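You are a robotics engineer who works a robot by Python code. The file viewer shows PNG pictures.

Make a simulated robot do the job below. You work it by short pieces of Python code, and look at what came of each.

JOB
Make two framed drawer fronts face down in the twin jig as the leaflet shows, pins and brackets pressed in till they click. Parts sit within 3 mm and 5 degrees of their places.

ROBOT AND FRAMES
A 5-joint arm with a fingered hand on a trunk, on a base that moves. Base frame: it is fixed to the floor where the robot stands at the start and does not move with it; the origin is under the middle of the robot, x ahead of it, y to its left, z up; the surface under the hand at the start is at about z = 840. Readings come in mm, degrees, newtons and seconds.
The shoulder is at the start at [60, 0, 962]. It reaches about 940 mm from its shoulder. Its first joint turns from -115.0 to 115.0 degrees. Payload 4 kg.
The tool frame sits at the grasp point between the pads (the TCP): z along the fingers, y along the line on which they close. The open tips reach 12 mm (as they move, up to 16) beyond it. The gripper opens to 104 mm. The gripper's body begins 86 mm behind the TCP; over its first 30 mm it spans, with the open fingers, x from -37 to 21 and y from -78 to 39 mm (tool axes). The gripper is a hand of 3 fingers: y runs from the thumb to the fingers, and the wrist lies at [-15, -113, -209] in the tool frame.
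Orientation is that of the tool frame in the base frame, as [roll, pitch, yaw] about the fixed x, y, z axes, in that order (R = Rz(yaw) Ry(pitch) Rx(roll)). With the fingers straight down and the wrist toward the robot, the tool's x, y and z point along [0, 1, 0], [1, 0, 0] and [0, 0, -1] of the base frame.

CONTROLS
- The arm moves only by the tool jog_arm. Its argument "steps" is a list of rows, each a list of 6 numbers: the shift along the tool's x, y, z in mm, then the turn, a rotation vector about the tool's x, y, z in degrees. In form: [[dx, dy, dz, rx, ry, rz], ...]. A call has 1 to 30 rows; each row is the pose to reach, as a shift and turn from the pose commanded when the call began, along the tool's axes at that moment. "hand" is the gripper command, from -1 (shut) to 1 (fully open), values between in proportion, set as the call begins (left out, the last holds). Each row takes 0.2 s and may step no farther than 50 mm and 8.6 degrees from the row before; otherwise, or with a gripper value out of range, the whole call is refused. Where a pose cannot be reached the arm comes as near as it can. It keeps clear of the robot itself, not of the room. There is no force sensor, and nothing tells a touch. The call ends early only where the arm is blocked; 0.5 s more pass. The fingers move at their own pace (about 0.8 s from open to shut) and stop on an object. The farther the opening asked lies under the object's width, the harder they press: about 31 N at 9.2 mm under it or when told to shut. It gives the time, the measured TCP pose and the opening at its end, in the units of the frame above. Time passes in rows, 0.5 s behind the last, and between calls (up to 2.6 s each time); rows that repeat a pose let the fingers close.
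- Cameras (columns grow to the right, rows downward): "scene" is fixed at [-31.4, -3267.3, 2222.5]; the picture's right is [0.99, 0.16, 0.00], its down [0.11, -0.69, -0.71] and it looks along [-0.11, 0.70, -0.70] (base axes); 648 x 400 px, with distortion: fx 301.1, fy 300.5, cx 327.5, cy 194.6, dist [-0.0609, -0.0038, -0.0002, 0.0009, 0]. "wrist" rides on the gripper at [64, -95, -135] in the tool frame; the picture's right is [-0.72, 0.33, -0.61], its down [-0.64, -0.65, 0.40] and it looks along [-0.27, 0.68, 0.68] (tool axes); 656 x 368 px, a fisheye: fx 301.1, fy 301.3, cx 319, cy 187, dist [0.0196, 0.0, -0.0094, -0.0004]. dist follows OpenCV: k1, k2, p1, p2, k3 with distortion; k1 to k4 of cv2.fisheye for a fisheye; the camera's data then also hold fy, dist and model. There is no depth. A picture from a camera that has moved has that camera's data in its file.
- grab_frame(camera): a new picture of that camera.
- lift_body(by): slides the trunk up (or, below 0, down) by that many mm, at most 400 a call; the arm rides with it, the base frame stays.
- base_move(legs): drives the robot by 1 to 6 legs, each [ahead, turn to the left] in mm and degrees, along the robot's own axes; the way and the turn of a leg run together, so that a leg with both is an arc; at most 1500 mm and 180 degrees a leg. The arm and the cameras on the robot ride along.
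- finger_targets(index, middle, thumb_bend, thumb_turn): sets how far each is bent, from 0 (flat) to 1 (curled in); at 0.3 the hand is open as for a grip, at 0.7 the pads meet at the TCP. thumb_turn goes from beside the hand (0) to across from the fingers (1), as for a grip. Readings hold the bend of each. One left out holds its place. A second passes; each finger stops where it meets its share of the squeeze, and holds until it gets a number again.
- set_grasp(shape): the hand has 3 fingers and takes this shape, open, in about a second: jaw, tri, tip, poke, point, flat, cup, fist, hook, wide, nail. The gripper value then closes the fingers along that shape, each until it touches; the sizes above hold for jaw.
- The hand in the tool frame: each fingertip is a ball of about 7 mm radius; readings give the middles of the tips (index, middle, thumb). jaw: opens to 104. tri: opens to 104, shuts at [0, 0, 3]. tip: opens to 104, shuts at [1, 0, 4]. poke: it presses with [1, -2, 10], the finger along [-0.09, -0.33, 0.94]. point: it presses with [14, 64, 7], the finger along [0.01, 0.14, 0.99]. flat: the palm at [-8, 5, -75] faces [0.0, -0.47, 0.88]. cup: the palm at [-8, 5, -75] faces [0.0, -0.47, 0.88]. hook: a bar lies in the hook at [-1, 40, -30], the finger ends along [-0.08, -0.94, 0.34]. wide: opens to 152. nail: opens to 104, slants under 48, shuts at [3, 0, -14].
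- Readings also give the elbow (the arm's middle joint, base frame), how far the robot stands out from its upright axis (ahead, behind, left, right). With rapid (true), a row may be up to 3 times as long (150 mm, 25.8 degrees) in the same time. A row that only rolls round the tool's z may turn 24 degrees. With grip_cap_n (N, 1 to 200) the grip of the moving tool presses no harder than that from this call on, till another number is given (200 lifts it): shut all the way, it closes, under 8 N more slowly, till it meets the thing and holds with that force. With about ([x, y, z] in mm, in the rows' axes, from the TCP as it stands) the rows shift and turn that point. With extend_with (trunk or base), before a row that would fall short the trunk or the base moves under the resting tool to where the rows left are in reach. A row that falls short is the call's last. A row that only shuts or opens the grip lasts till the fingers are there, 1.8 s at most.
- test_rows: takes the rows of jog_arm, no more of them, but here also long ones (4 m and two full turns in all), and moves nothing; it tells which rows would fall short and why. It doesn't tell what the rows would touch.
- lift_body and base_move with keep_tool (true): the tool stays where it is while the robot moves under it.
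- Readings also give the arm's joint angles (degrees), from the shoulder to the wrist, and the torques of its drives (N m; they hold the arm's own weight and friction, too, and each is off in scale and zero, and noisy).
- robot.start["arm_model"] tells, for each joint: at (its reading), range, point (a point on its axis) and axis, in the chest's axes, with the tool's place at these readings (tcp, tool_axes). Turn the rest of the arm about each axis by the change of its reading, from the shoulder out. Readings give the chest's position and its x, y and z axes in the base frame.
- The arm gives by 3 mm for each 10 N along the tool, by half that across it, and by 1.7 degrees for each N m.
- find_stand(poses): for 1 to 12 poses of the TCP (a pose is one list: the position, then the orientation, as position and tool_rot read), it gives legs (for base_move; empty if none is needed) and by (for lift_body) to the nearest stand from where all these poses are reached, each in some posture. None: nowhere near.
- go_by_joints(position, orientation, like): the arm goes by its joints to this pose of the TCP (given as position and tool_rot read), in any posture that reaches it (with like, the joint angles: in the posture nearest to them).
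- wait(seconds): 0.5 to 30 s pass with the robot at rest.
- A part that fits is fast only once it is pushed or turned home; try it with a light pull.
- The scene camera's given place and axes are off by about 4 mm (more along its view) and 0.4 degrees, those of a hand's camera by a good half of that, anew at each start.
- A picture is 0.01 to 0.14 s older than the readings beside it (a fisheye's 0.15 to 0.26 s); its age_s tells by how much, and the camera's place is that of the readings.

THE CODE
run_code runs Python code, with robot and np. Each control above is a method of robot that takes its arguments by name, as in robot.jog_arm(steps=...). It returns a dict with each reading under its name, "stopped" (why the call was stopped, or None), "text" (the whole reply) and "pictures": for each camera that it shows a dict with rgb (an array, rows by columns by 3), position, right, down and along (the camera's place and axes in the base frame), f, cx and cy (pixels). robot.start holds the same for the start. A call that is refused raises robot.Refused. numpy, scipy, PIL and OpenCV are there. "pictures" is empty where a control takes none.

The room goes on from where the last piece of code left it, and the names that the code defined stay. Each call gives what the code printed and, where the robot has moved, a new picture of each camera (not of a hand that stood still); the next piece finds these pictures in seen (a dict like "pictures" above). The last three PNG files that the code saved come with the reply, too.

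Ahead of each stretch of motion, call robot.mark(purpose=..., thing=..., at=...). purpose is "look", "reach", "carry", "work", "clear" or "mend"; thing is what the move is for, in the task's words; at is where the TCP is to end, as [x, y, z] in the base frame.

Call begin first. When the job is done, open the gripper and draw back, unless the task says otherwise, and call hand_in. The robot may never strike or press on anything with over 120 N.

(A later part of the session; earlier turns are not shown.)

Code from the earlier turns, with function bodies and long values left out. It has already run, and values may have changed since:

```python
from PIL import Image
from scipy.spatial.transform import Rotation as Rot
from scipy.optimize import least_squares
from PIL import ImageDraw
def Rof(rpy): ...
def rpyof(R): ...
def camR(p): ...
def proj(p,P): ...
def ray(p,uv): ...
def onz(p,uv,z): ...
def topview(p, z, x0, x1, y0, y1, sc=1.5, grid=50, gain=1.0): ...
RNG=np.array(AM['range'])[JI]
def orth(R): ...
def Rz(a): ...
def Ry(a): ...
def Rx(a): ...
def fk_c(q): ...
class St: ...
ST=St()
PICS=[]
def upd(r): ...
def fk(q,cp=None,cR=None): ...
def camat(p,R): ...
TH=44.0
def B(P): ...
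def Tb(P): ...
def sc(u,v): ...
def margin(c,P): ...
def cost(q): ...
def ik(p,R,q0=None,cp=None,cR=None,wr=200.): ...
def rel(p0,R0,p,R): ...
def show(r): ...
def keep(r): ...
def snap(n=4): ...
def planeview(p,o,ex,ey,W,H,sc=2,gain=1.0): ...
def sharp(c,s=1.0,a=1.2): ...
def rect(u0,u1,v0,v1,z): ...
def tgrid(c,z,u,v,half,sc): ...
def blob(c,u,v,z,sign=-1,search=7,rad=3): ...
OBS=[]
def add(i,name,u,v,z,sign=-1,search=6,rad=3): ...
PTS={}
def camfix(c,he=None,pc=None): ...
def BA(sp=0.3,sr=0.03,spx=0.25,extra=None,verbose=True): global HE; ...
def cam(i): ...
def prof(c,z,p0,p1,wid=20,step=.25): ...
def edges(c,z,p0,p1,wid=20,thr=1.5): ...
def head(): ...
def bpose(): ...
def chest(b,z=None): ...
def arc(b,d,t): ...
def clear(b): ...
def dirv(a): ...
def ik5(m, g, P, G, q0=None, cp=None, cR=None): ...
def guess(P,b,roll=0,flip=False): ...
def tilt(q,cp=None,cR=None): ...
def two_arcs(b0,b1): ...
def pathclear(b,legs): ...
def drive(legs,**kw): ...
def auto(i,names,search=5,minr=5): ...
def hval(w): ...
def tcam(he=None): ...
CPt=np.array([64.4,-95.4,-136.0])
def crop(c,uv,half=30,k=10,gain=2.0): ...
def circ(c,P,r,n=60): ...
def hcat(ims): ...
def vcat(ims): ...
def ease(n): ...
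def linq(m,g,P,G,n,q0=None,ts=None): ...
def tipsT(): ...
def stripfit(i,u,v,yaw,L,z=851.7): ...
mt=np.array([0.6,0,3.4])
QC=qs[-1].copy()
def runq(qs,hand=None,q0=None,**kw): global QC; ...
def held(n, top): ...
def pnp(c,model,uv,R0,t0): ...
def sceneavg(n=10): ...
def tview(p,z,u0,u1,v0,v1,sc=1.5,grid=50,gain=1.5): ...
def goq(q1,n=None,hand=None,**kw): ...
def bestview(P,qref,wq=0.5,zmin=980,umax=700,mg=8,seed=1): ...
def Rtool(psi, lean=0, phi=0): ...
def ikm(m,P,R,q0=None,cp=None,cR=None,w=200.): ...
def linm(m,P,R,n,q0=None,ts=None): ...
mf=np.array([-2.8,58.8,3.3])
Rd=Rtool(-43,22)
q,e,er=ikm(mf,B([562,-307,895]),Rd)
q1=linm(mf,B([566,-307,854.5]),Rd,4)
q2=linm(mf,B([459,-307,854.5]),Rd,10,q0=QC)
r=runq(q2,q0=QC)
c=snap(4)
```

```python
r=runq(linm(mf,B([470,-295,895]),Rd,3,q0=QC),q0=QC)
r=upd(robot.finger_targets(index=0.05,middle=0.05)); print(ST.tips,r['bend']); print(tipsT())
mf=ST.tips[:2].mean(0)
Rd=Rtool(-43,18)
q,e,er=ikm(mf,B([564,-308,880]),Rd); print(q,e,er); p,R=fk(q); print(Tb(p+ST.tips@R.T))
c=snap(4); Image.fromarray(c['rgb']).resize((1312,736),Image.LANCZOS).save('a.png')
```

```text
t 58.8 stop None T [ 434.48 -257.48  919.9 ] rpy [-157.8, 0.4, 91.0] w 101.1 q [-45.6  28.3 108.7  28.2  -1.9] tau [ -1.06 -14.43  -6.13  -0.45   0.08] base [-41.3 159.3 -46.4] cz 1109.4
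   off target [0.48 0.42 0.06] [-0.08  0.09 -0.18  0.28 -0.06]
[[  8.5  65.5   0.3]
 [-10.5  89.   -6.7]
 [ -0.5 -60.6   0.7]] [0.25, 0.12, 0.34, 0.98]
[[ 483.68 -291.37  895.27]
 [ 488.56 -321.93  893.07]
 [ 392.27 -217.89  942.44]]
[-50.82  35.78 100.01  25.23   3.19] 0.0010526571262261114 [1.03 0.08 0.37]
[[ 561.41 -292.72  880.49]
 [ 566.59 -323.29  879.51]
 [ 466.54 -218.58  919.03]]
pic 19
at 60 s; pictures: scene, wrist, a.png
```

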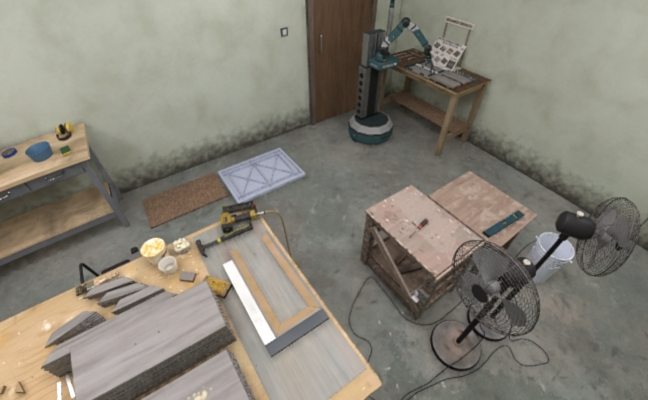

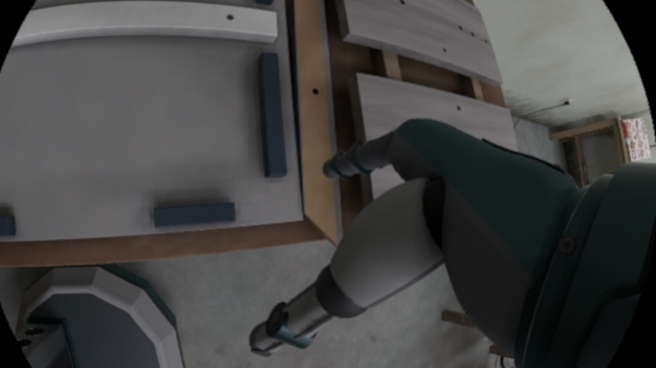

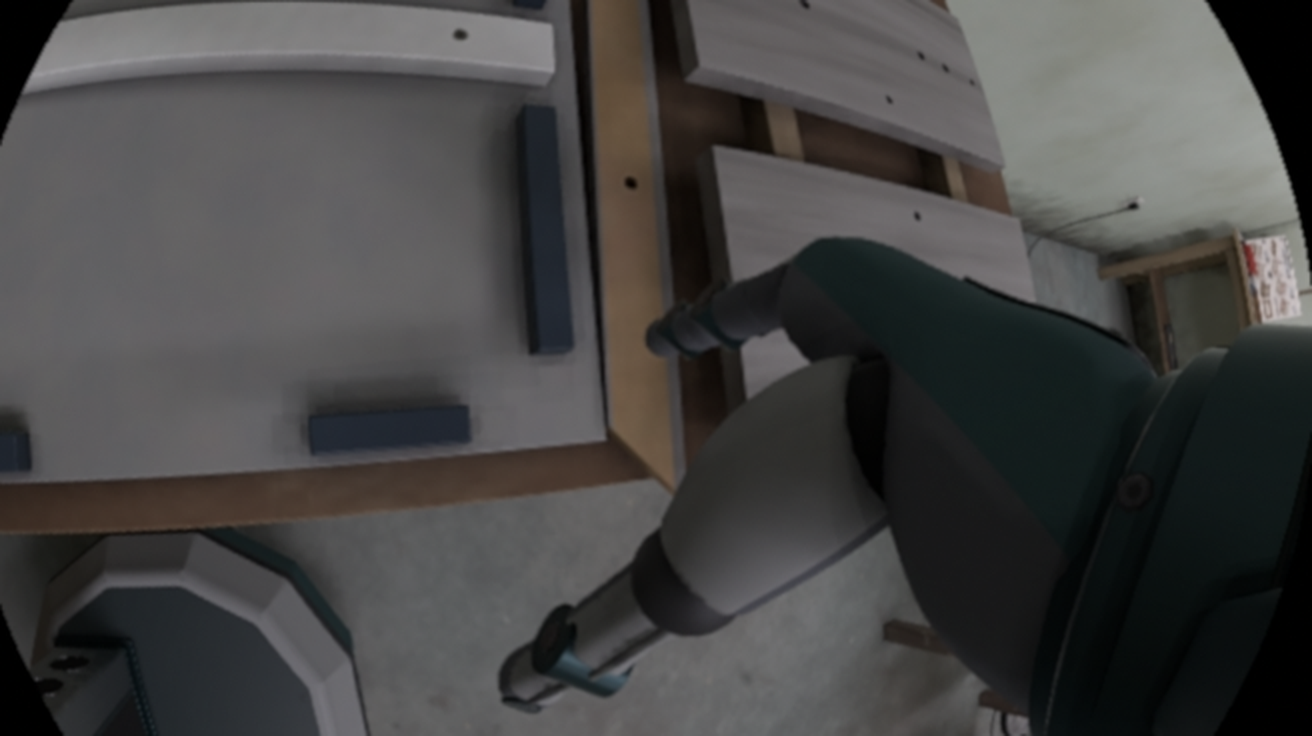

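```python
print(ST.r['text'])
r=upd(robot.wait(seconds=0.5)); print(ST.tips,r['bend'])
```

```text
clock: 60.1
position: [489.7, 118.3, 919.9]
tool_rot: [-157.8, 0.4, 91.0]
gripper_width: 109.8
shape: fingers
bend: [0.25, 0.12, 0.34, 0.98]
fingertips: [[8.5, 65.5, 0.3], [-10.5, 89.0, -6.7], [-0.5, -60.6, 0.7]]
joint angles: [-45.6, 28.2, 0.0, 108.8, 0.0, 28.1, -1.9]
joint torques: [-0.51, -14.01, -0.37, -6.32, 0.12, -0.48, 0.05]
elbow: [193.1, 108.8, 1391.1]
trunk travel left (down, up): [-623.0, 367.0]
robot x, y, heading: [-41.3, 159.3, -46.4]
stands out: [472.0, 286.0, 429.0, 326.0]
chest position: [-39.9, 153.8, 1109.4]
chest axes: [[0.6892, -0.7246, 0.0], [0.7246, 0.6892, -0.0002], [0.0002, 0.0001, 1.0]]
[[  9.5  70.6  -2.7]
 [-11.2  94.   -8.8]
 [ -0.5 -60.6   0.7]] [0.22, 0.09, 0.34, 0.99]
at 61 s; pictures: scene, wrist
```

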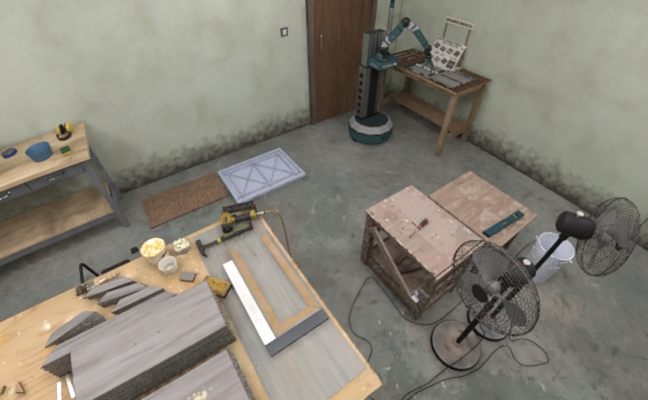

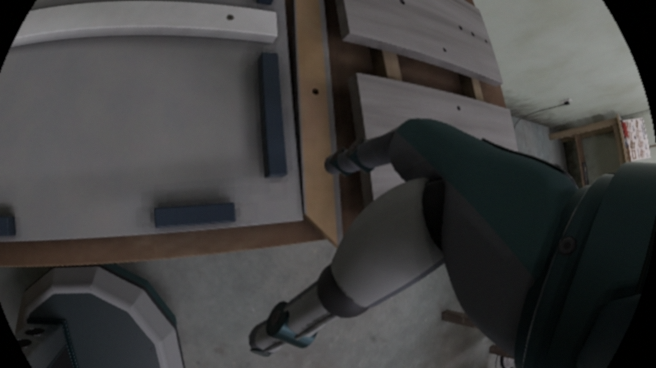

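```python
r=upd(robot.set_grasp(shape='wide')); print(ST.w,ST.tips,r['bend'])
mf=ST.tips[:2].mean(0)
Rd=Rtool(-43,10)
q,e,er=ikm(mf,B([564,-308,885]),Rd); print(q,e,er); p,R=fk(q); print(Tb(p+ST.tips@R.T))
r=goq(q); print(ST.w,ST.tips,r['bend']); print(tipsT())
c=snap(4); Image.fromarray(c['rgb']).resize((1312,736),Image.LANCZOS).save('a.png')
```

```text
150.5 [[  5.3  81.9 -14. ]
 [-11.8  83.2 -12.2]
 [ -0.3 -83.1 -14.3]] [0.14, 0.16, 0.0, 1.0]
[-51.09  33.4  109.46  10.19   3.21] 0.0022377676191809087 [1.45 0.12 0.8 ]
[[ 569.37 -301.37  886.22]
 [ 558.63 -314.64  883.78]
 [ 444.81 -196.96  915.25]]
t 62.6 stop None T [ 504.78 -249.75  886.8 ] rpy [-169.9, -1.5, 91.6] w 151.8 q [-51.   33.5 109.4  10.2   3.3] tau [ -0.37 -15.13  -5.78  -0.72   0.03] base [-41.3 159.3 -46.4] cz 1109.5
   off target [-0.45 -0.68 -0.66] [ 0.09  0.1  -0.06  0.01  0.09]
151.8 [[  5.3  81.9 -14. ]
 [-11.8  83.2 -12.2]
 [  0.  -82.8 -14.9]] [0.14, 0.16, 0.0, 1.0]
[[ 568.9  -302.24  885.57]
 [ 558.12 -315.48  883.13]
 [ 445.15 -197.56  915.32]]
pic 20
at 63 s; pictures: scene, wrist, a.png
```

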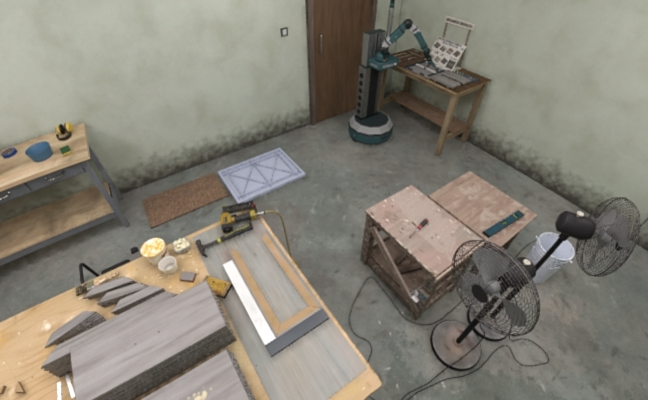

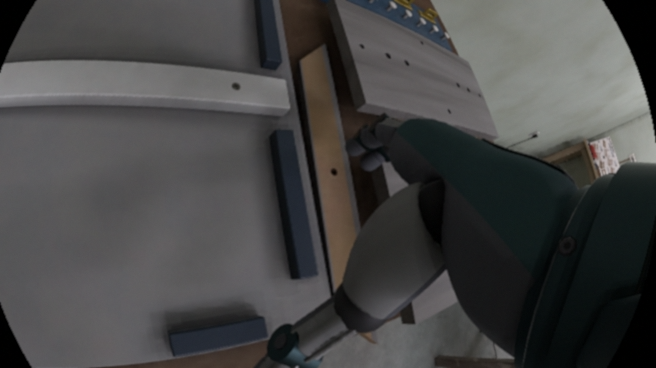

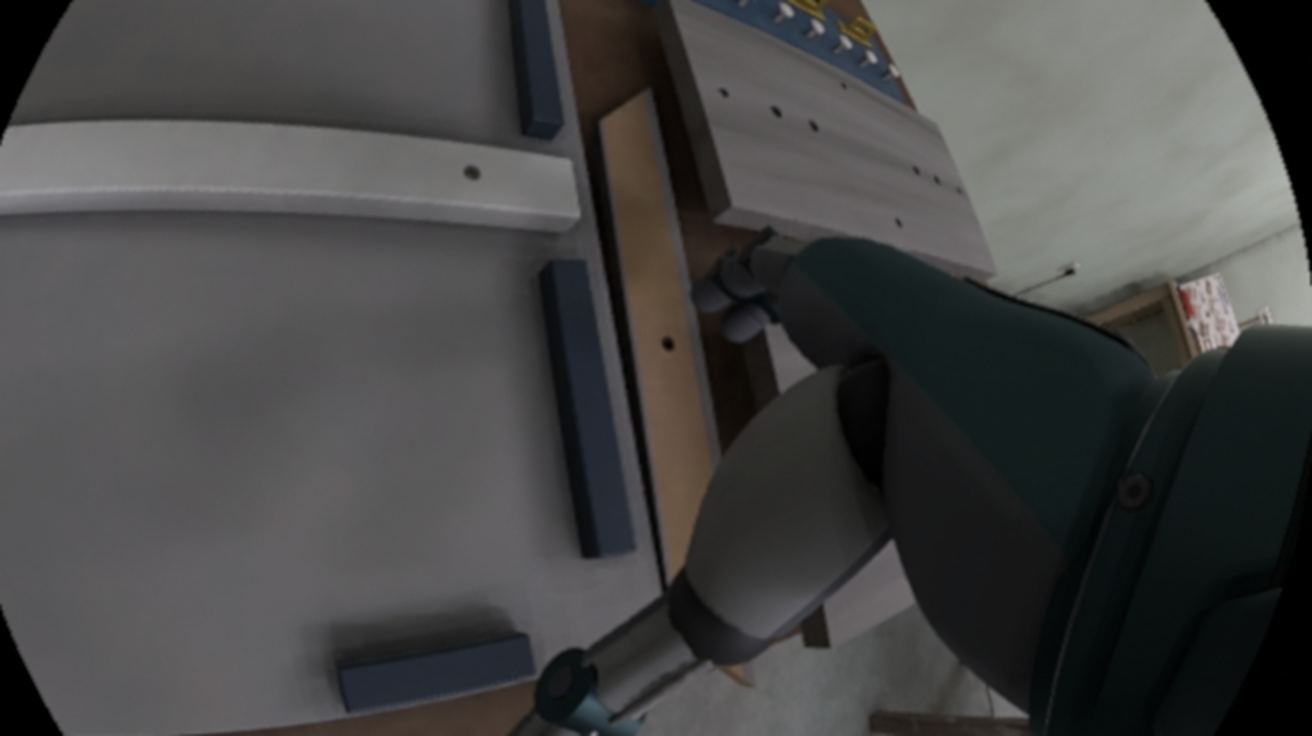

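```python
ims=[]
for i,j in ((17,0),(19,0),(20,0),(16,0),(16,2),(17,2)):
    T=PICS[i]['tips'][j]; uv=proj(tcam(),T); im,f=crop(PICS[i],uv+[12,-8] if j==0 else uv+[10,10],38,6,3.); d=ImageDraw.Draw(im)
    for a,col in ((-60,(255,0,255)),(-30,(255,0,0)),(0,(255,255,0)),(30,(0,255,0))):
        sg=1 if j==0 else -1
        e=T-20*np.array([0,sg*np.sin(np.radians(a)),np.cos(np.radians(a))]); d.line([*f(uv),*f(proj(tcam(),e))],fill=col)
    ims.append(im)
vcat([hcat(ims[:3]),hcat(ims[3:])]).save('a.png')
```

```text
at 63 s; pictures: a.png
```

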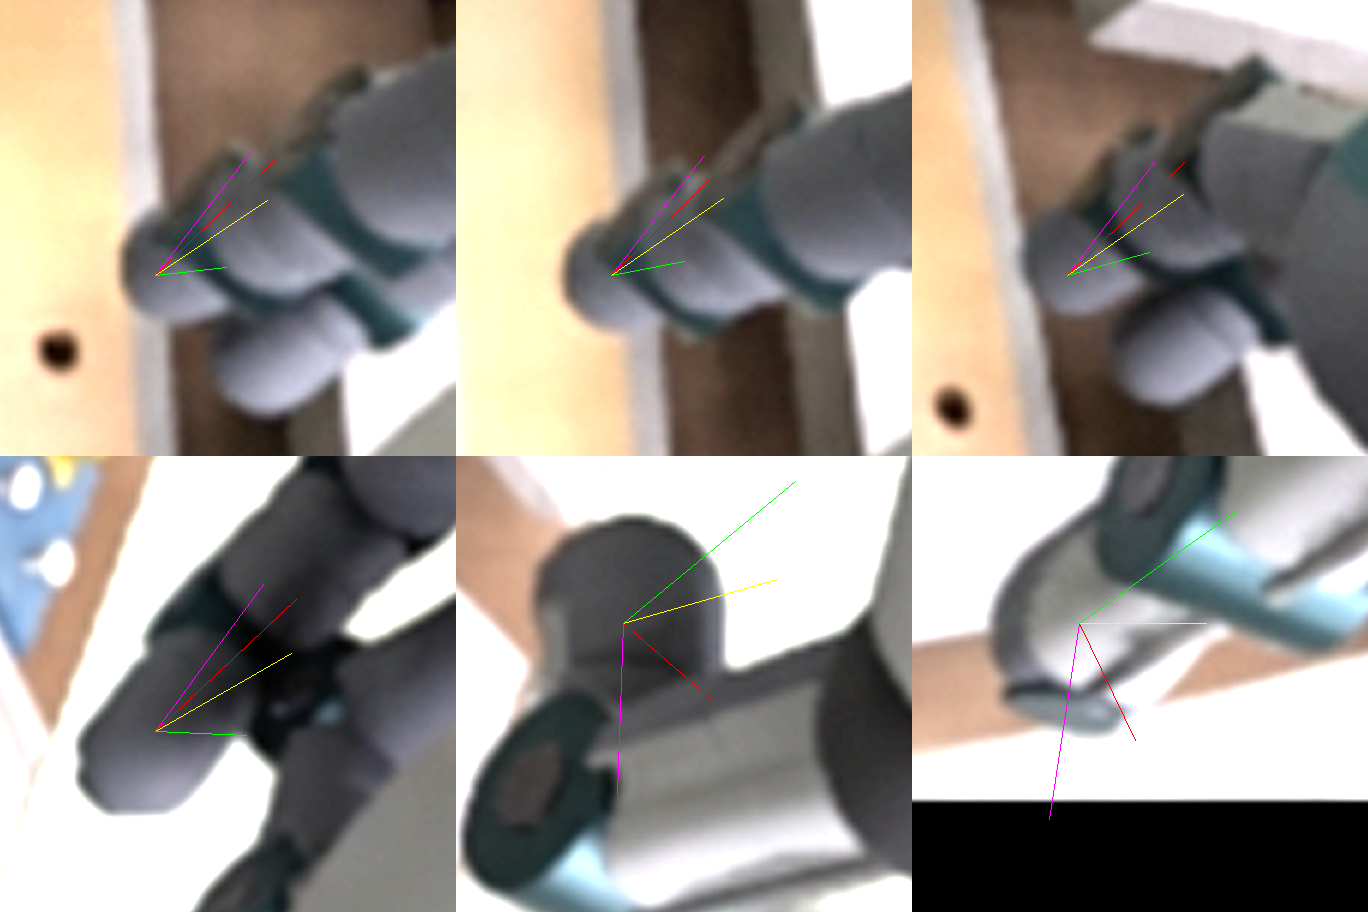

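```python
mf=np.array([-2,106,-19.]); Rd=Rtool(-43,18)
q,e,er=ikm(mf,B([564,-308,895]),Rd); r=goq(q)
r=upd(robot.set_grasp(shape='flat')); print(ST.w,ST.tips,r['bend']); print(tipsT())
c=snap(4); Image.fromarray(c['rgb']).resize((1312,736),Image.LANCZOS).save('a.png')
```

```text
t 63.4 stop None T [ 486.89 -233.44  910.3 ] rpy [-162.1, -1.0, 91.5] w 151.8 q [-51.2  30.6 107.5  22.7   3.4] tau [ -0.26 -15.06  -6.26  -0.63   0.  ] base [-41.3 159.3 -46.4] cz 1109.4
   off target [0.32 0.8  0.14] [-0.09 -0.14  0.26 -0.35 -0.03]
96.1 [[ 11.6  93.7 -23. ]
 [-10.6 104.5 -17.7]
 [ 54.1  49.  -45.7]] [0.03, 0.02, 0.32, 0.05]
[[ 565.55 -291.18  903.87]
 [ 557.03 -313.27  895.09]
 [ 567.59 -236.31  939.99]]
pic 21
at 64 s; pictures: scene, wrist, a.png
```

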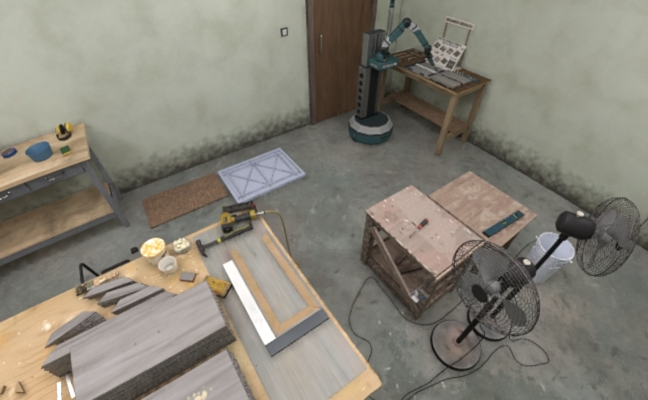

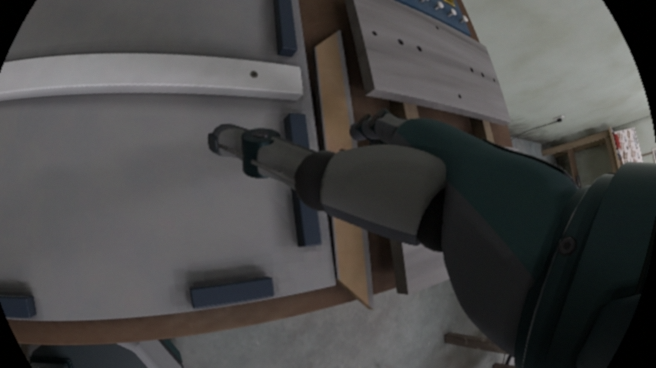

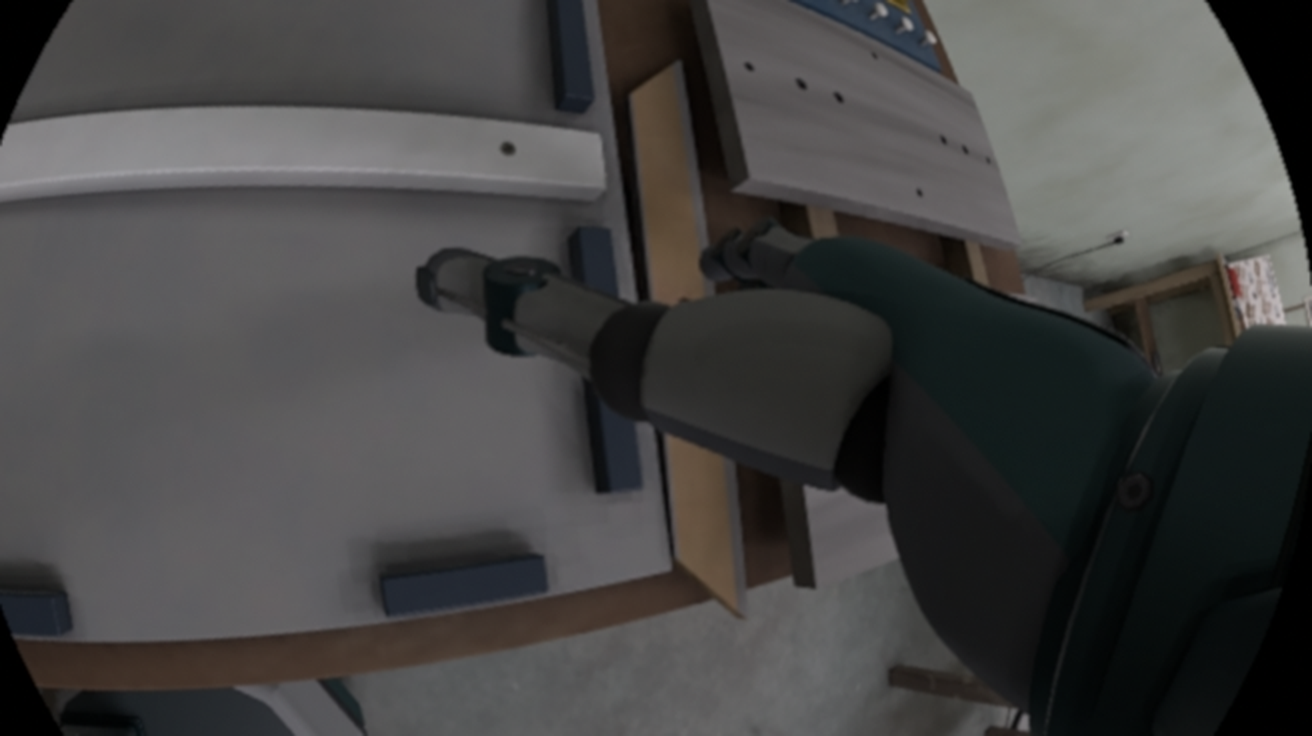

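```python
mf=ST.tips[1].copy()
q1=linm(mf,B([562,-308,854]),Rd,4)
q2=linm(mf,B([527,-308,854]),Rd,4,q0=q1[-1])
r=runq(q1+q2); print(tipsT(),ST.tips)
c=snap(4); Image.fromarray(c['rgb']).resize((1312,736),Image.LANCZOS).save('a.png')
tview(cam(len(PICS)-1),851,330,730,-420,-220,3,grid=20).save('b.png')
```

```text
t 66.3 stop None T [ 459.17 -229.61  870.3 ] rpy [-162.1, -0.6, 91.5] w 96.1 q [-49.6  32.5 113.1  15.2   1.8] tau [ -0.41 -14.18  -5.9   -0.56   0.01] base [-41.3 159.3 -46.4] cz 1109.4
   off target [ 1.45 -0.33  0.78] [-0.09 -0.02 -0.11 -0.07 -0.14]
[[ 538.57 -288.26  865.06]
 [ 529.35 -310.5   857.45]
 [ 535.5  -246.02  898.27]] [[ 10.8  95.7 -25.1]
 [-11.9 105.8 -20.6]
 [ 40.2  56.3 -47. ]]
pic 22
at 66 s; pictures: scene, wrist, a.png, b.png
```

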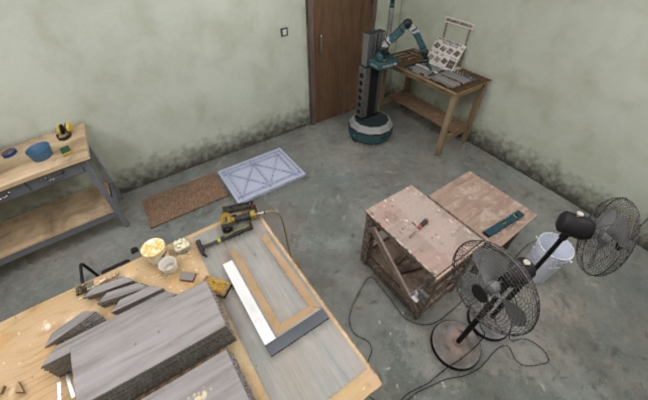

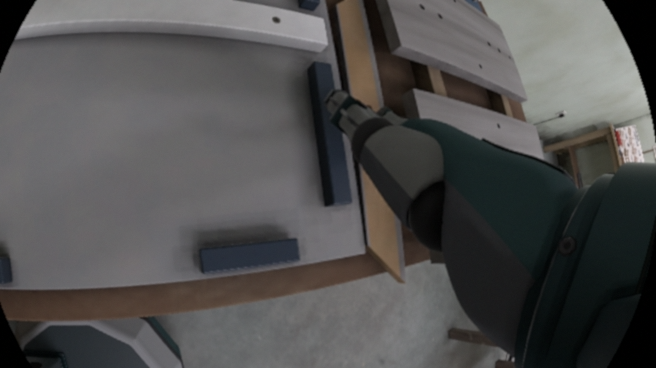

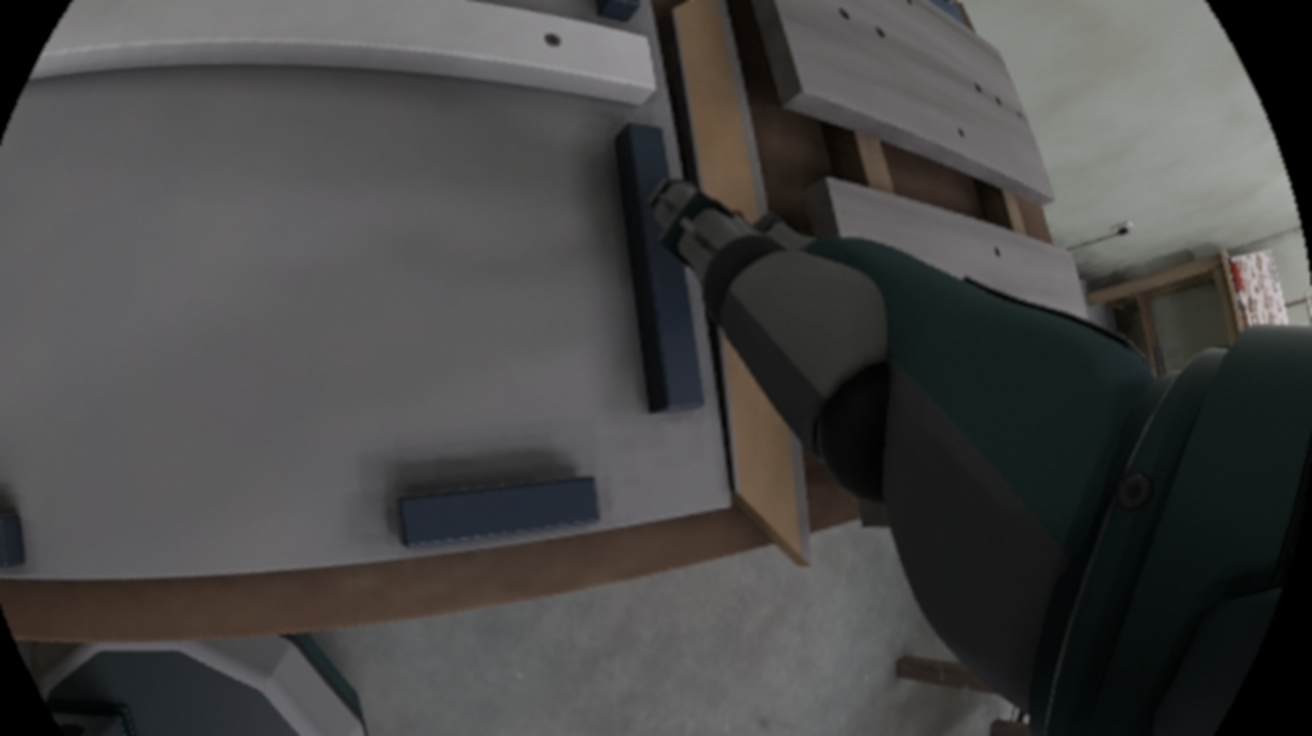

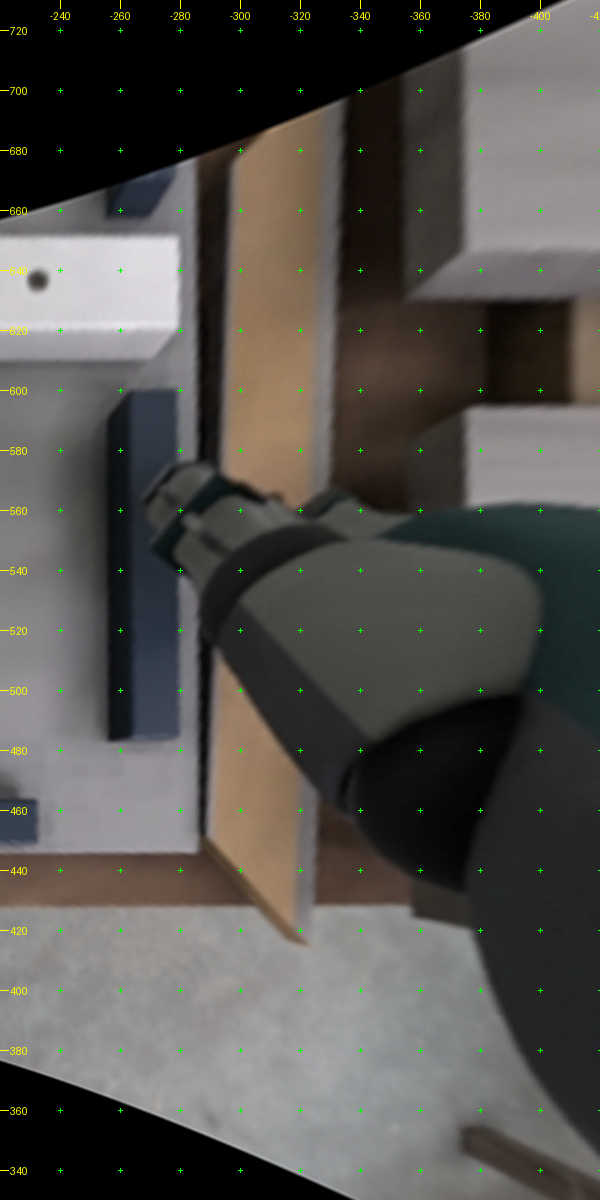

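```python
mf=ST.tips[1].copy()
q1=linm(mf,B([545,-309,863]),Rd,1)+linm(mf,B([560,-308,861]),Rd,1)
q2=linm(mf,B([561,-308,853.5]),Rd,2,q0=q1[-1])
r=runq(q1+q2); print(tipsT(),ST.tips)
q2=linm(mf,B([531,-308,853.5]),Rd,4,q0=QC)
r=runq(q2,q0=QC); print(tipsT(),ST.tips)
c=snap(4)
tview(cam(len(PICS)-1),851,330,730,-420,-220,3,grid=20).save('b.png')
```

```text
t 67.3 stop None T [ 490.3  -226.17  867.8 ] rpy [-161.9, -1.4, 91.5] w 96.1 q [-51.9  35.5 108.2  17.3   4.2] tau [ -0.55 -14.45  -4.86  -0.35   0.01] base [-41.3 159.3 -46.4] cz 1109.5
   off target [-1.06  0.49 -0.41] [ 0.03 -0.1   0.3  -0.25  0.  ]
[[ 569.02 -285.26  861.38]
 [ 562.14 -308.    853.1 ]
 [ 565.72 -243.44  895.09]] [[ 10.8  95.7 -25.1]
 [-10.8 107.9 -20.9]
 [ 40.2  56.3 -47. ]]
t 68.6 stop None T [ 460.86 -225.27  867.6 ] rpy [-162.2, -0.7, 91.3] w 96.1 q [-49.9  32.8 113.3  14.6   2.4] tau [ -0.23 -13.42  -4.11  -0.25   0.03] base [-41.3 159.3 -46.4] cz 1109.5
   off target [-0.44  0.04  0.74] [ 0.03 -0.25  0.37 -0.44  0.07]
[[ 539.76 -285.94  862.49]
 [ 533.04 -307.22  853.92]
 [ 536.78 -243.72  895.73]] [[ 10.8  95.7 -25.1]
 [ -9.5 107.3 -20.1]
 [ 40.2  56.3 -47. ]]
pic 23
at 69 s; pictures: scene, wrist, b.png
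```

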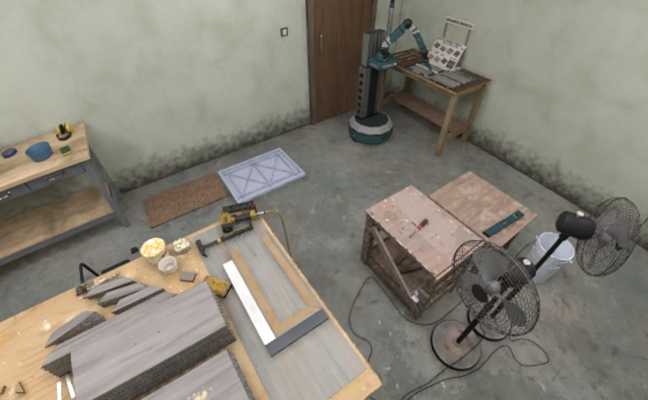

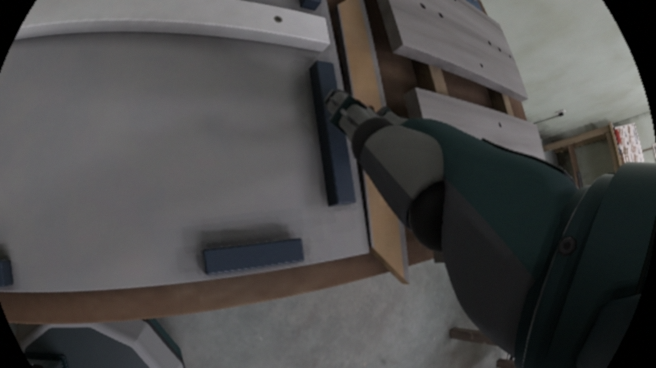

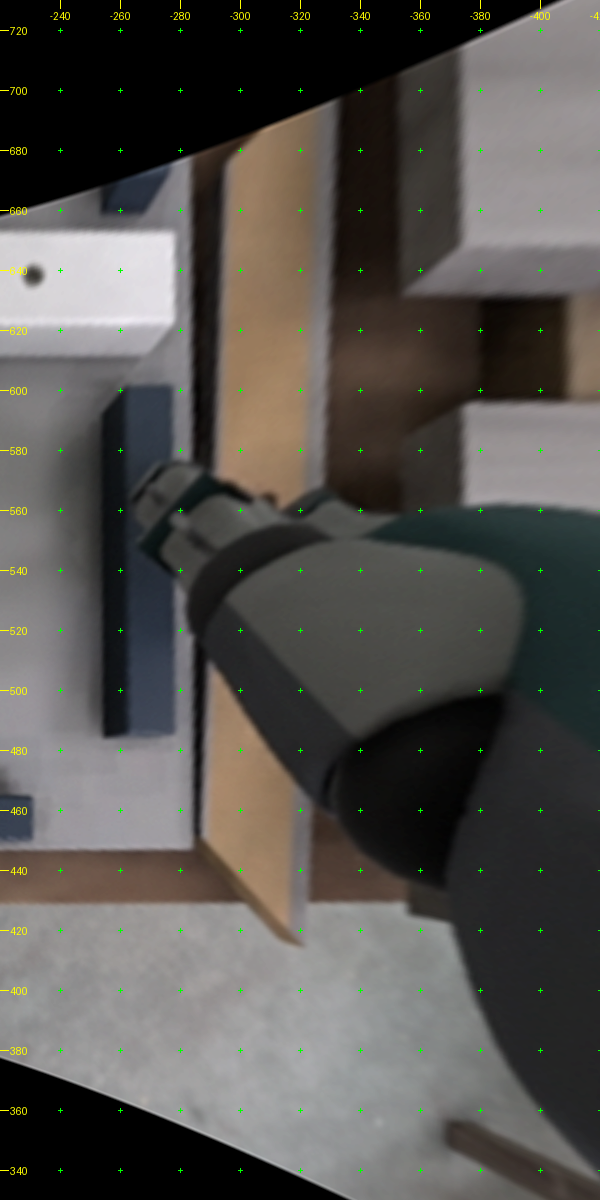

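```python
q1=linm(mf,B([531,-308,849.5]),Rd,2,q0=QC)
q2=linm(mf,B([495,-308,849.5]),Rd,4,q0=q1[-1])
r=runq(q1+q2,q0=QC); print(tipsT(),ST.tips)
c=snap(4)
tview(cam(len(PICS)-1),851,330,730,-420,-220,3,grid=20).save('b.png')
```

```text
t 70.3 stop None T [ 426.17 -227.21  865.9 ] rpy [-163.2, 0.0, 90.9] w 96.1 q [-47.4  30.2 119.2  10.5   0. ] tau [  0.45 -10.46  -1.7    0.68   0.05] base [-41.3 159.3 -46.4] cz 1109.5
   off target [ 1.5  -0.39  2.14] [-0.08 -0.51  0.66 -1.26  0.11]
[[ 506.08 -286.22  860.94]
 [ 497.87 -308.65  853.73]
 [ 503.24 -243.34  893.34]] [[ 10.8  95.7 -25.1]
 [-11.2 106.7 -20.9]
 [ 40.2  56.3 -47. ]]
pic 24
at 70 s; pictures: scene, wrist, b.png
```

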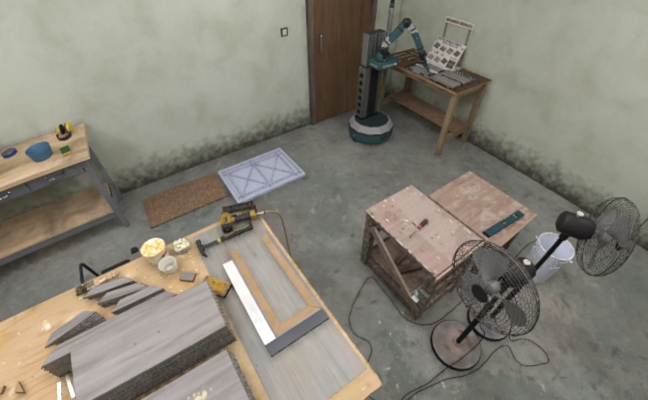

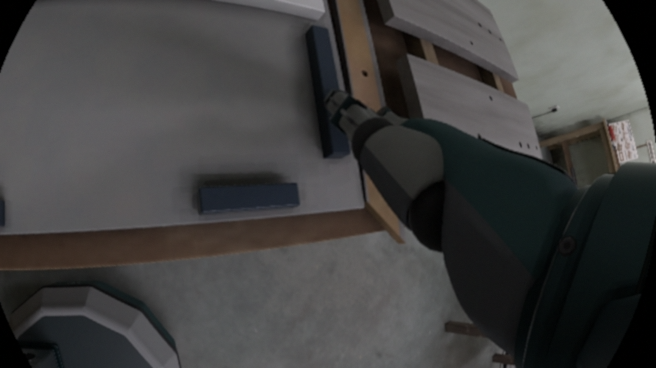

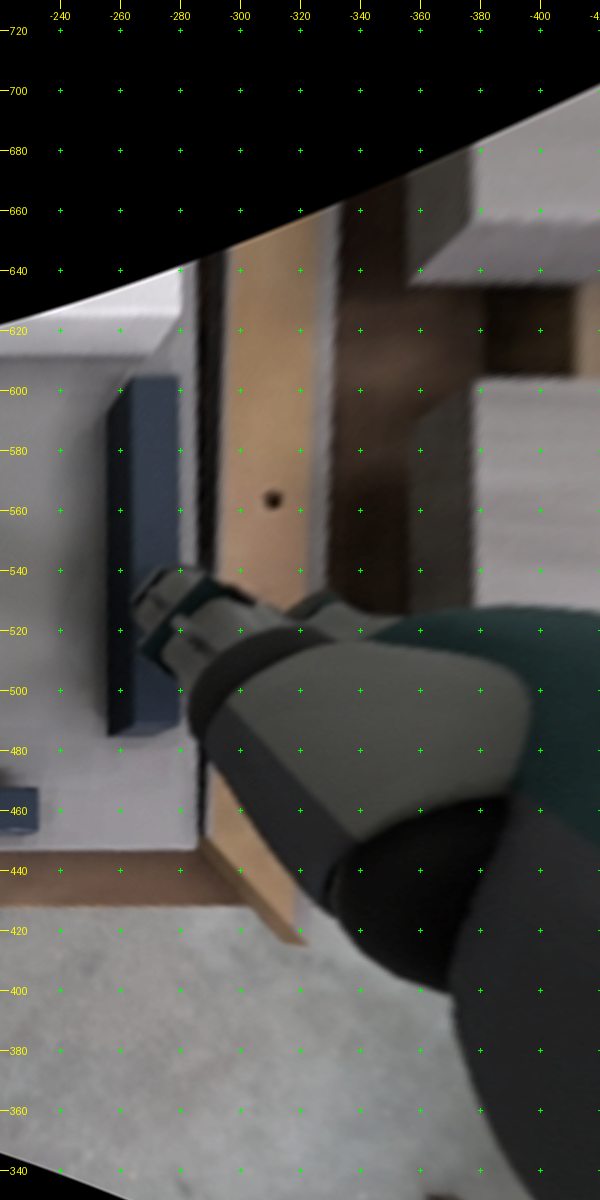

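```python
mf=np.array([-11.2,106.3,-20.7]); Rd=Rtool(-18,37)
q1=linm(mf,B([497,-305,885]),fk(QC)[1],2,q0=QC)
q2=linm(mf,B([722,-322,892]),Rd,8,q0=q1[-1]); print(q2[-1])
q3=linm(mf,B([722,-322,870]),Rd,2,q0=q2[-1])
p,R=fk(q3[-1]); print(Tb(p+ST.tips@R.T),Tb(p+R@CPt),Tb(p+R@[-15,-113,-209]))
r=runq(q1+q2+q3,q0=QC); print(tipsT(),ST.tips)
c=snap(4); Image.fromarray(c['rgb']).resize((1312,736),Image.LANCZOS).save('a.png')
tview(cam(len(PICS)-1),850.5,380,780,-420,-220,3,grid=20).save('b.png')
```

```text
[-57.05  78.44  12.31  88.27 -15.31]
[[ 723.19 -299.21  879.76]
 [ 722.42 -322.13  869.92]
 [ 714.53 -265.33  920.66]] [ 656.25 -220.33 1082.21] [ 659.42 -304.63 1151.68]
t 73.2 stop None T [ 632.64 -281.46  914.8 ] rpy [-143.5, 0.1, 115.8] w 96.1 q [-57.   80.8  10.5  88.2 -15.3] tau [ -0.38 -22.4   -7.68  -0.18   0.02] base [-41.3 159.3 -46.4] cz 1104.4
   off target [-1.11  0.03  4.3 ] [ 0.05  0.58 -1.81  1.37  0.04]
[[ 723.05 -298.74  878.44]
 [ 720.65 -321.55  868.7 ]
 [ 714.54 -264.92  919.43]] [[ 10.8  95.7 -25.1]
 [-11.6 105.4 -20.1]
 [ 40.2  56.3 -47. ]]
pic 25
at 73 s; pictures: scene, wrist, a.png, b.png
```

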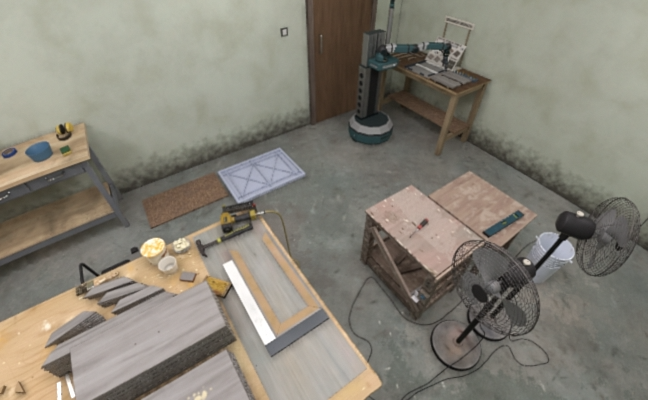

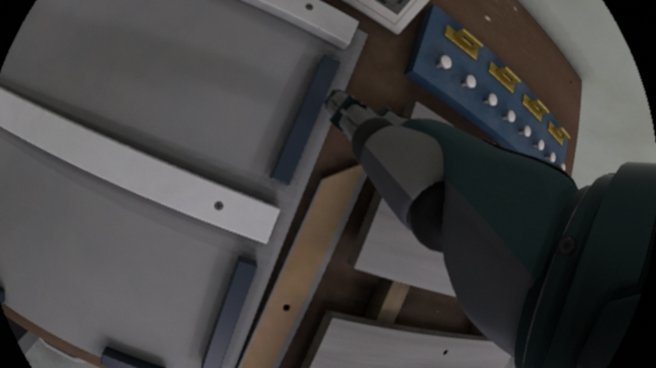

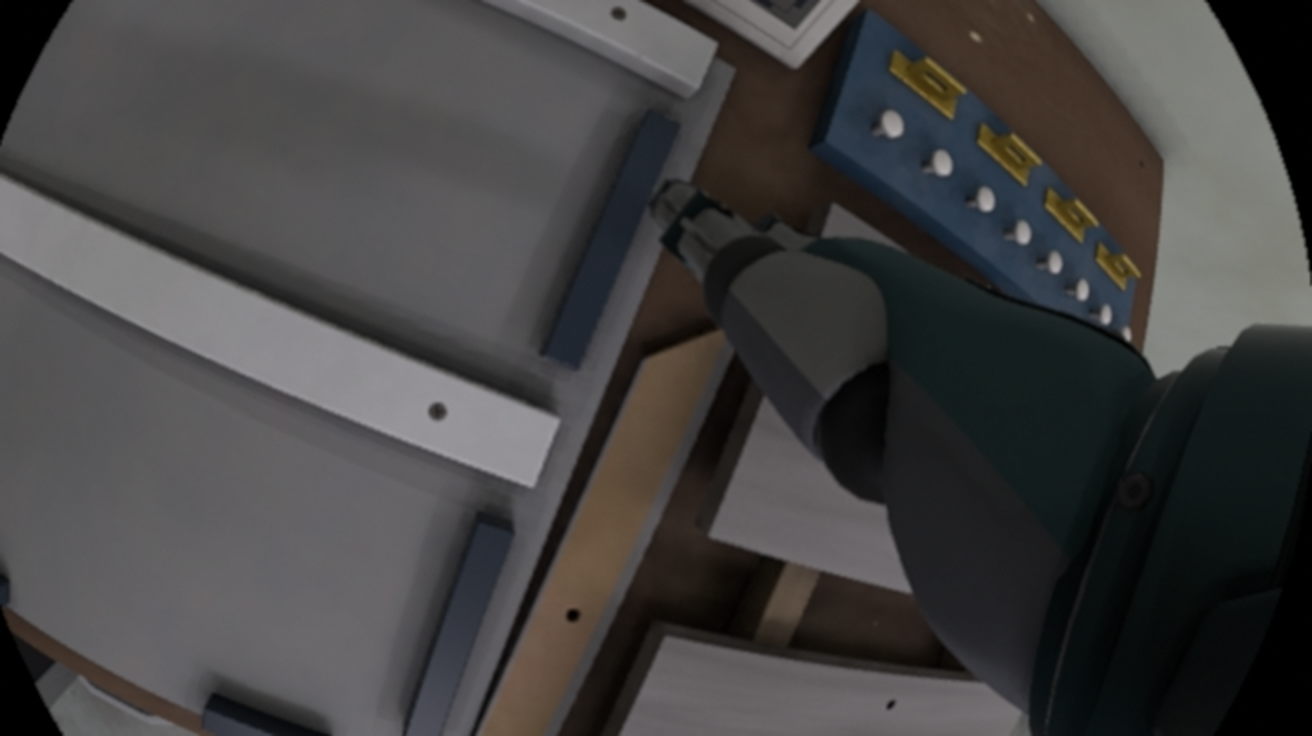

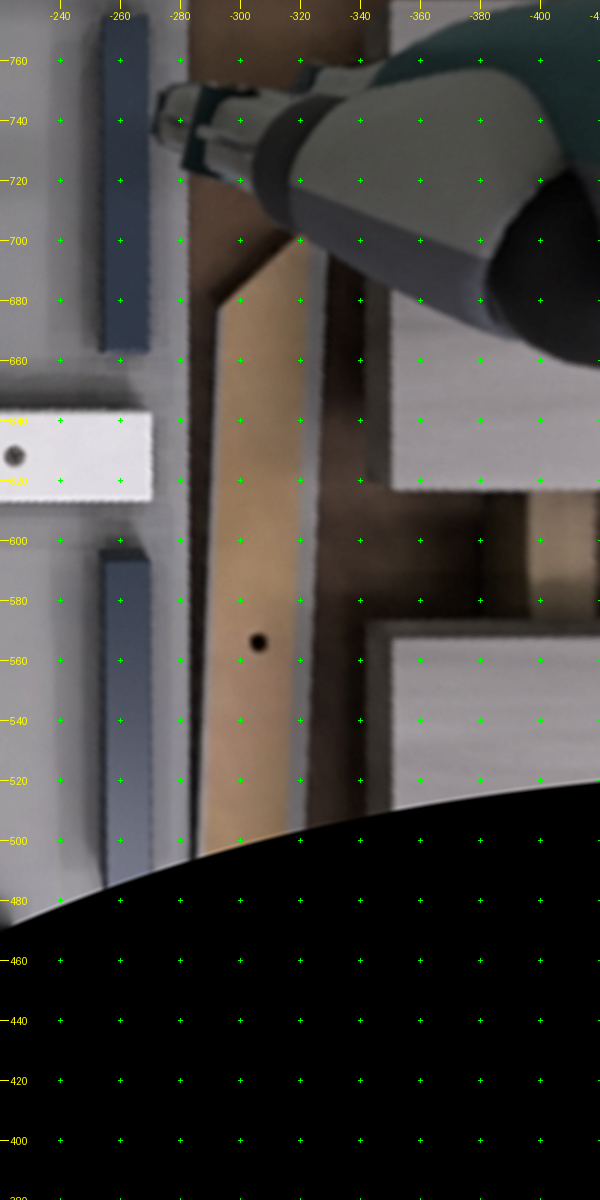

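```python
def runq(qs,hand=None,cmd=False,**kw):
    # cmd=True: rows count from the last commanded pose (use when in contact); else from the measured one
    global QC,PCMD,RCMD
    p0,R0=(PCMD,RCMD) if cmd else fk(ST.q); rows=[rel(p0,R0,*fk(q)) for q in qs]
    QC=np.array(qs[-1]); PCMD,RCMD=fk(QC)
    if hand is not None: kw['hand']=hand
    z0=ST.cp[2]; r=upd(robot.jog_arm(steps=rows,**kw)); show(r)
    if abs(ST.cp[2]-z0)>1.5: QC=ik(PCMD,RCMD,QC)[0]
    print('   off target',Tb(fk(ST.q)[0]-PCMD),ST.q-QC)
    ex=[l for l in r['text'].split('\n') if any(k in l for k in('short','block','stop','back'))]
    if ex: print(ex)
    return r
def look(z=None,box=None,sc=3,n=4,raw=True,grid=20):
    c=snap(n)
    if raw: Image.fromarray(np.clip(c['rgb']*1.4,0,255).astype(np.uint8)).resize((1312,736),Image.LANCZOS).save('a.png')
    if z: tview(cam(len(PICS)-1),z,*box,sc,grid=grid).save('b.png')
    return len(PICS)-1
q1=linm(mf,B([720,-322,848]),Rd,3)
q2=linm(mf,B([670,-322,847.5]),Rd,5,q0=q1[-1])
r=runq(q1+q2); print(tipsT())
look(850.5,(380,780,-420,-220),raw=False)
```

```text
t 75.2 stop None T [ 581.14 -281.09  894.4 ] rpy [-143.1, 0.0, 116.0] w 96.1 q [-54.4  61.   51.8  67.2 -17.8] tau [ -0.56 -20.55  -7.54  -0.21   0.06] base [-41.3 159.3 -46.4] cz 1100.3
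   off target [-1.23 -0.56 -1.22] [ 0.12 -0.07  0.33 -0.26  0.12]
[[ 669.96 -300.2   856.15]
 [ 667.37 -322.09  844.7 ]
 [ 661.8  -266.56  897.35]]
pic 26
at 75 s; pictures: scene, wrist, b.png
```

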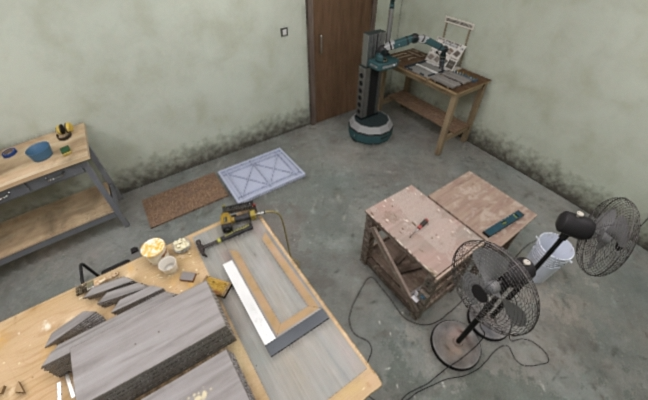

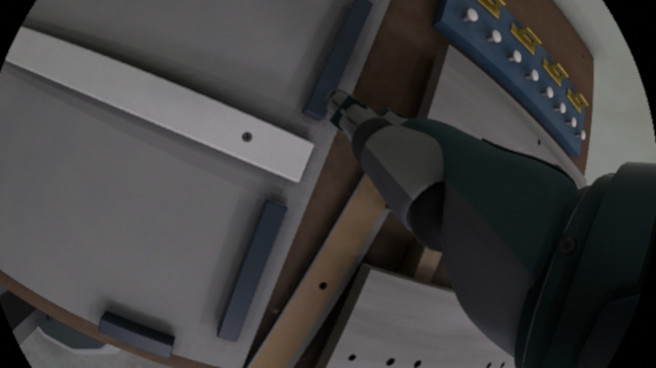

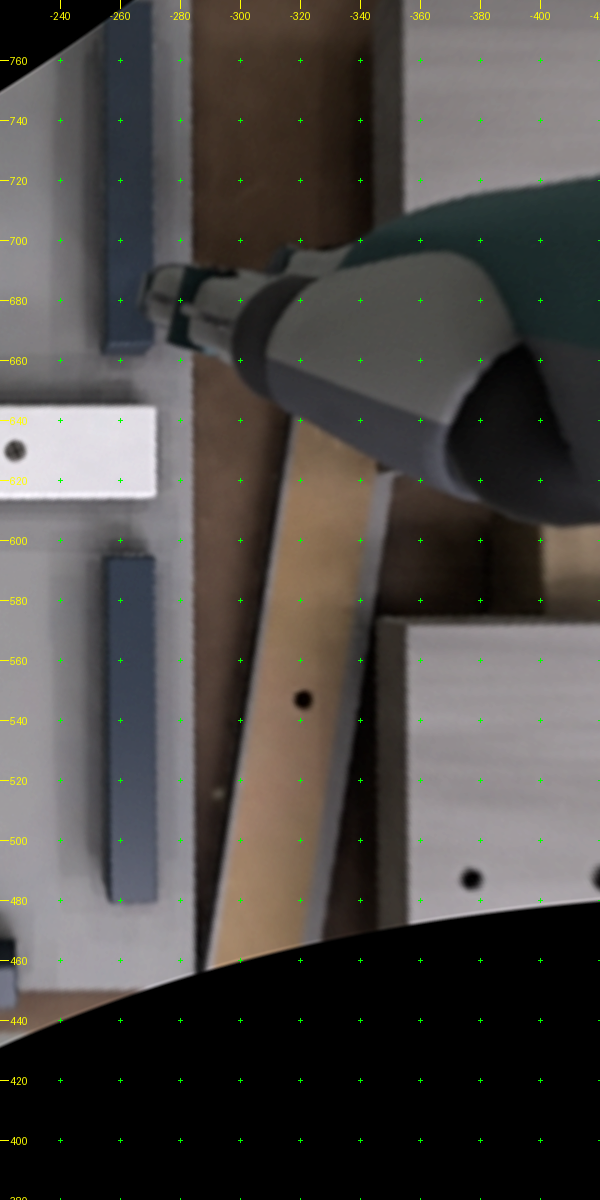

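```python
BOX=[(429,1050,-725,485,780,840),(447,820,-284,76,840,861),(430,765,-632,-336,840,879),(785,880,-620,-325,840,897)]
def sdf(P):
    P=Tb(P); d=np.full(len(P),1e9)
    for b in BOX:
        lo=np.array(b[0::2]);hi=np.array(b[1::2]); e=np.maximum(lo-P,P-hi); d=np.minimum(d,np.linalg.norm(np.maximum(e,0),axis=1)+np.minimum(e.max(1),0))
    t=np.clip(((P[:,0]-835)*.5+(P[:,2]-843)*.866),0,310); dv=np.maximum(0,np.maximum(P[:,1]-108,-315-P[:,1]))
    d=np.minimum(d,np.sqrt((P[:,0]-835-.5*t)**2+(P[:,2]-843-.866*t)**2+dv**2))
    return np.minimum(d,np.minimum(1060-P[:,0],750-P[:,1]))
BODY=np.array([[64,-95,-135,28],[-8,-20,-105,35],[-8,20,-85,28],[-8,-55,-110,32],[-15,-75,-160,42],[-15,-113,-209,45],[0,-40,-60,20],[-2,42,-50,20]],float)
def hclear(qs,tips=None):
    tips=ST.tips if tips is None else tips; S=np.r_[BODY,np.c_[tips,np.full(len(tips),8)]]; out=[]
    for q in qs:
        p,R=fk(q); d=sdf(p+S[:,:3]@R.T)-S[:,3]; out.append((round(d.min()),int(d.argmin())))
    return out
def Rzy(zaz,zel,yv):
    z=dirv(zaz)*np.cos(np.radians(zel))+[0,0,np.sin(np.radians(zel))]; y=yv-z*(z@yv); y/=np.linalg.norm(y); return np.c_[np.cross(y,z),y,z]
for sg in (1,-1):
  for az in (-50,-55,-60):
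    Rp=Rzy(az,-5,np.array([0,0,-1.]))
    q,e,er=ikm(mt,B([385,-285,844]),Rp,np.array([-40,10,120,0,sg*165.])); print(sg,az,q,e,er,hclear([q],np.array([[0,27,3],[-9,-4,-46],[0,-27,3]])),Tb(fk(q)[1][:,1]))
```

```text
1 -50 [-41.85  41.43 141.32 -50.83 172.  ] 0.024799755861926606 [-5.94  0.48  6.77] [(40, 8)] [-0.14 -0.01 -0.99]
1 -55 [-41.85  41.63 141.35 -51.31 172.  ] 0.04305322534843295 [-5.97  0.48 11.75] [(40, 8)] [-0.13 -0.02 -0.99]
1 -60 [-41.85  41.82 141.37 -51.79 172.  ] 0.06130570174893879 [-6.01  0.48 16.73] [(39, 8)] [-0.13 -0.02 -0.99]
-1 -50 [ -43.11   40.62  141.11  -49.59 -172.  ] 0.00986139099804556 [ 5.92 -0.34 -2.69] [(35, 8)] [ 0.02  0.14 -0.99]
-1 -55 [ -43.11   40.43  141.08  -49.12 -172.  ] 0.008405704240962594 [ 5.92 -0.34  2.29] [(35, 8)] [ 0.02  0.14 -0.99]
-1 -60 [ -43.11   40.25  141.04  -48.63 -171.97] 0.026610185251338576 [ 5.95 -0.35  7.25] [(35, 8)] [ 0.02  0.14 -0.99]
at 75 s; pictures: none, as the robot has not moved
```

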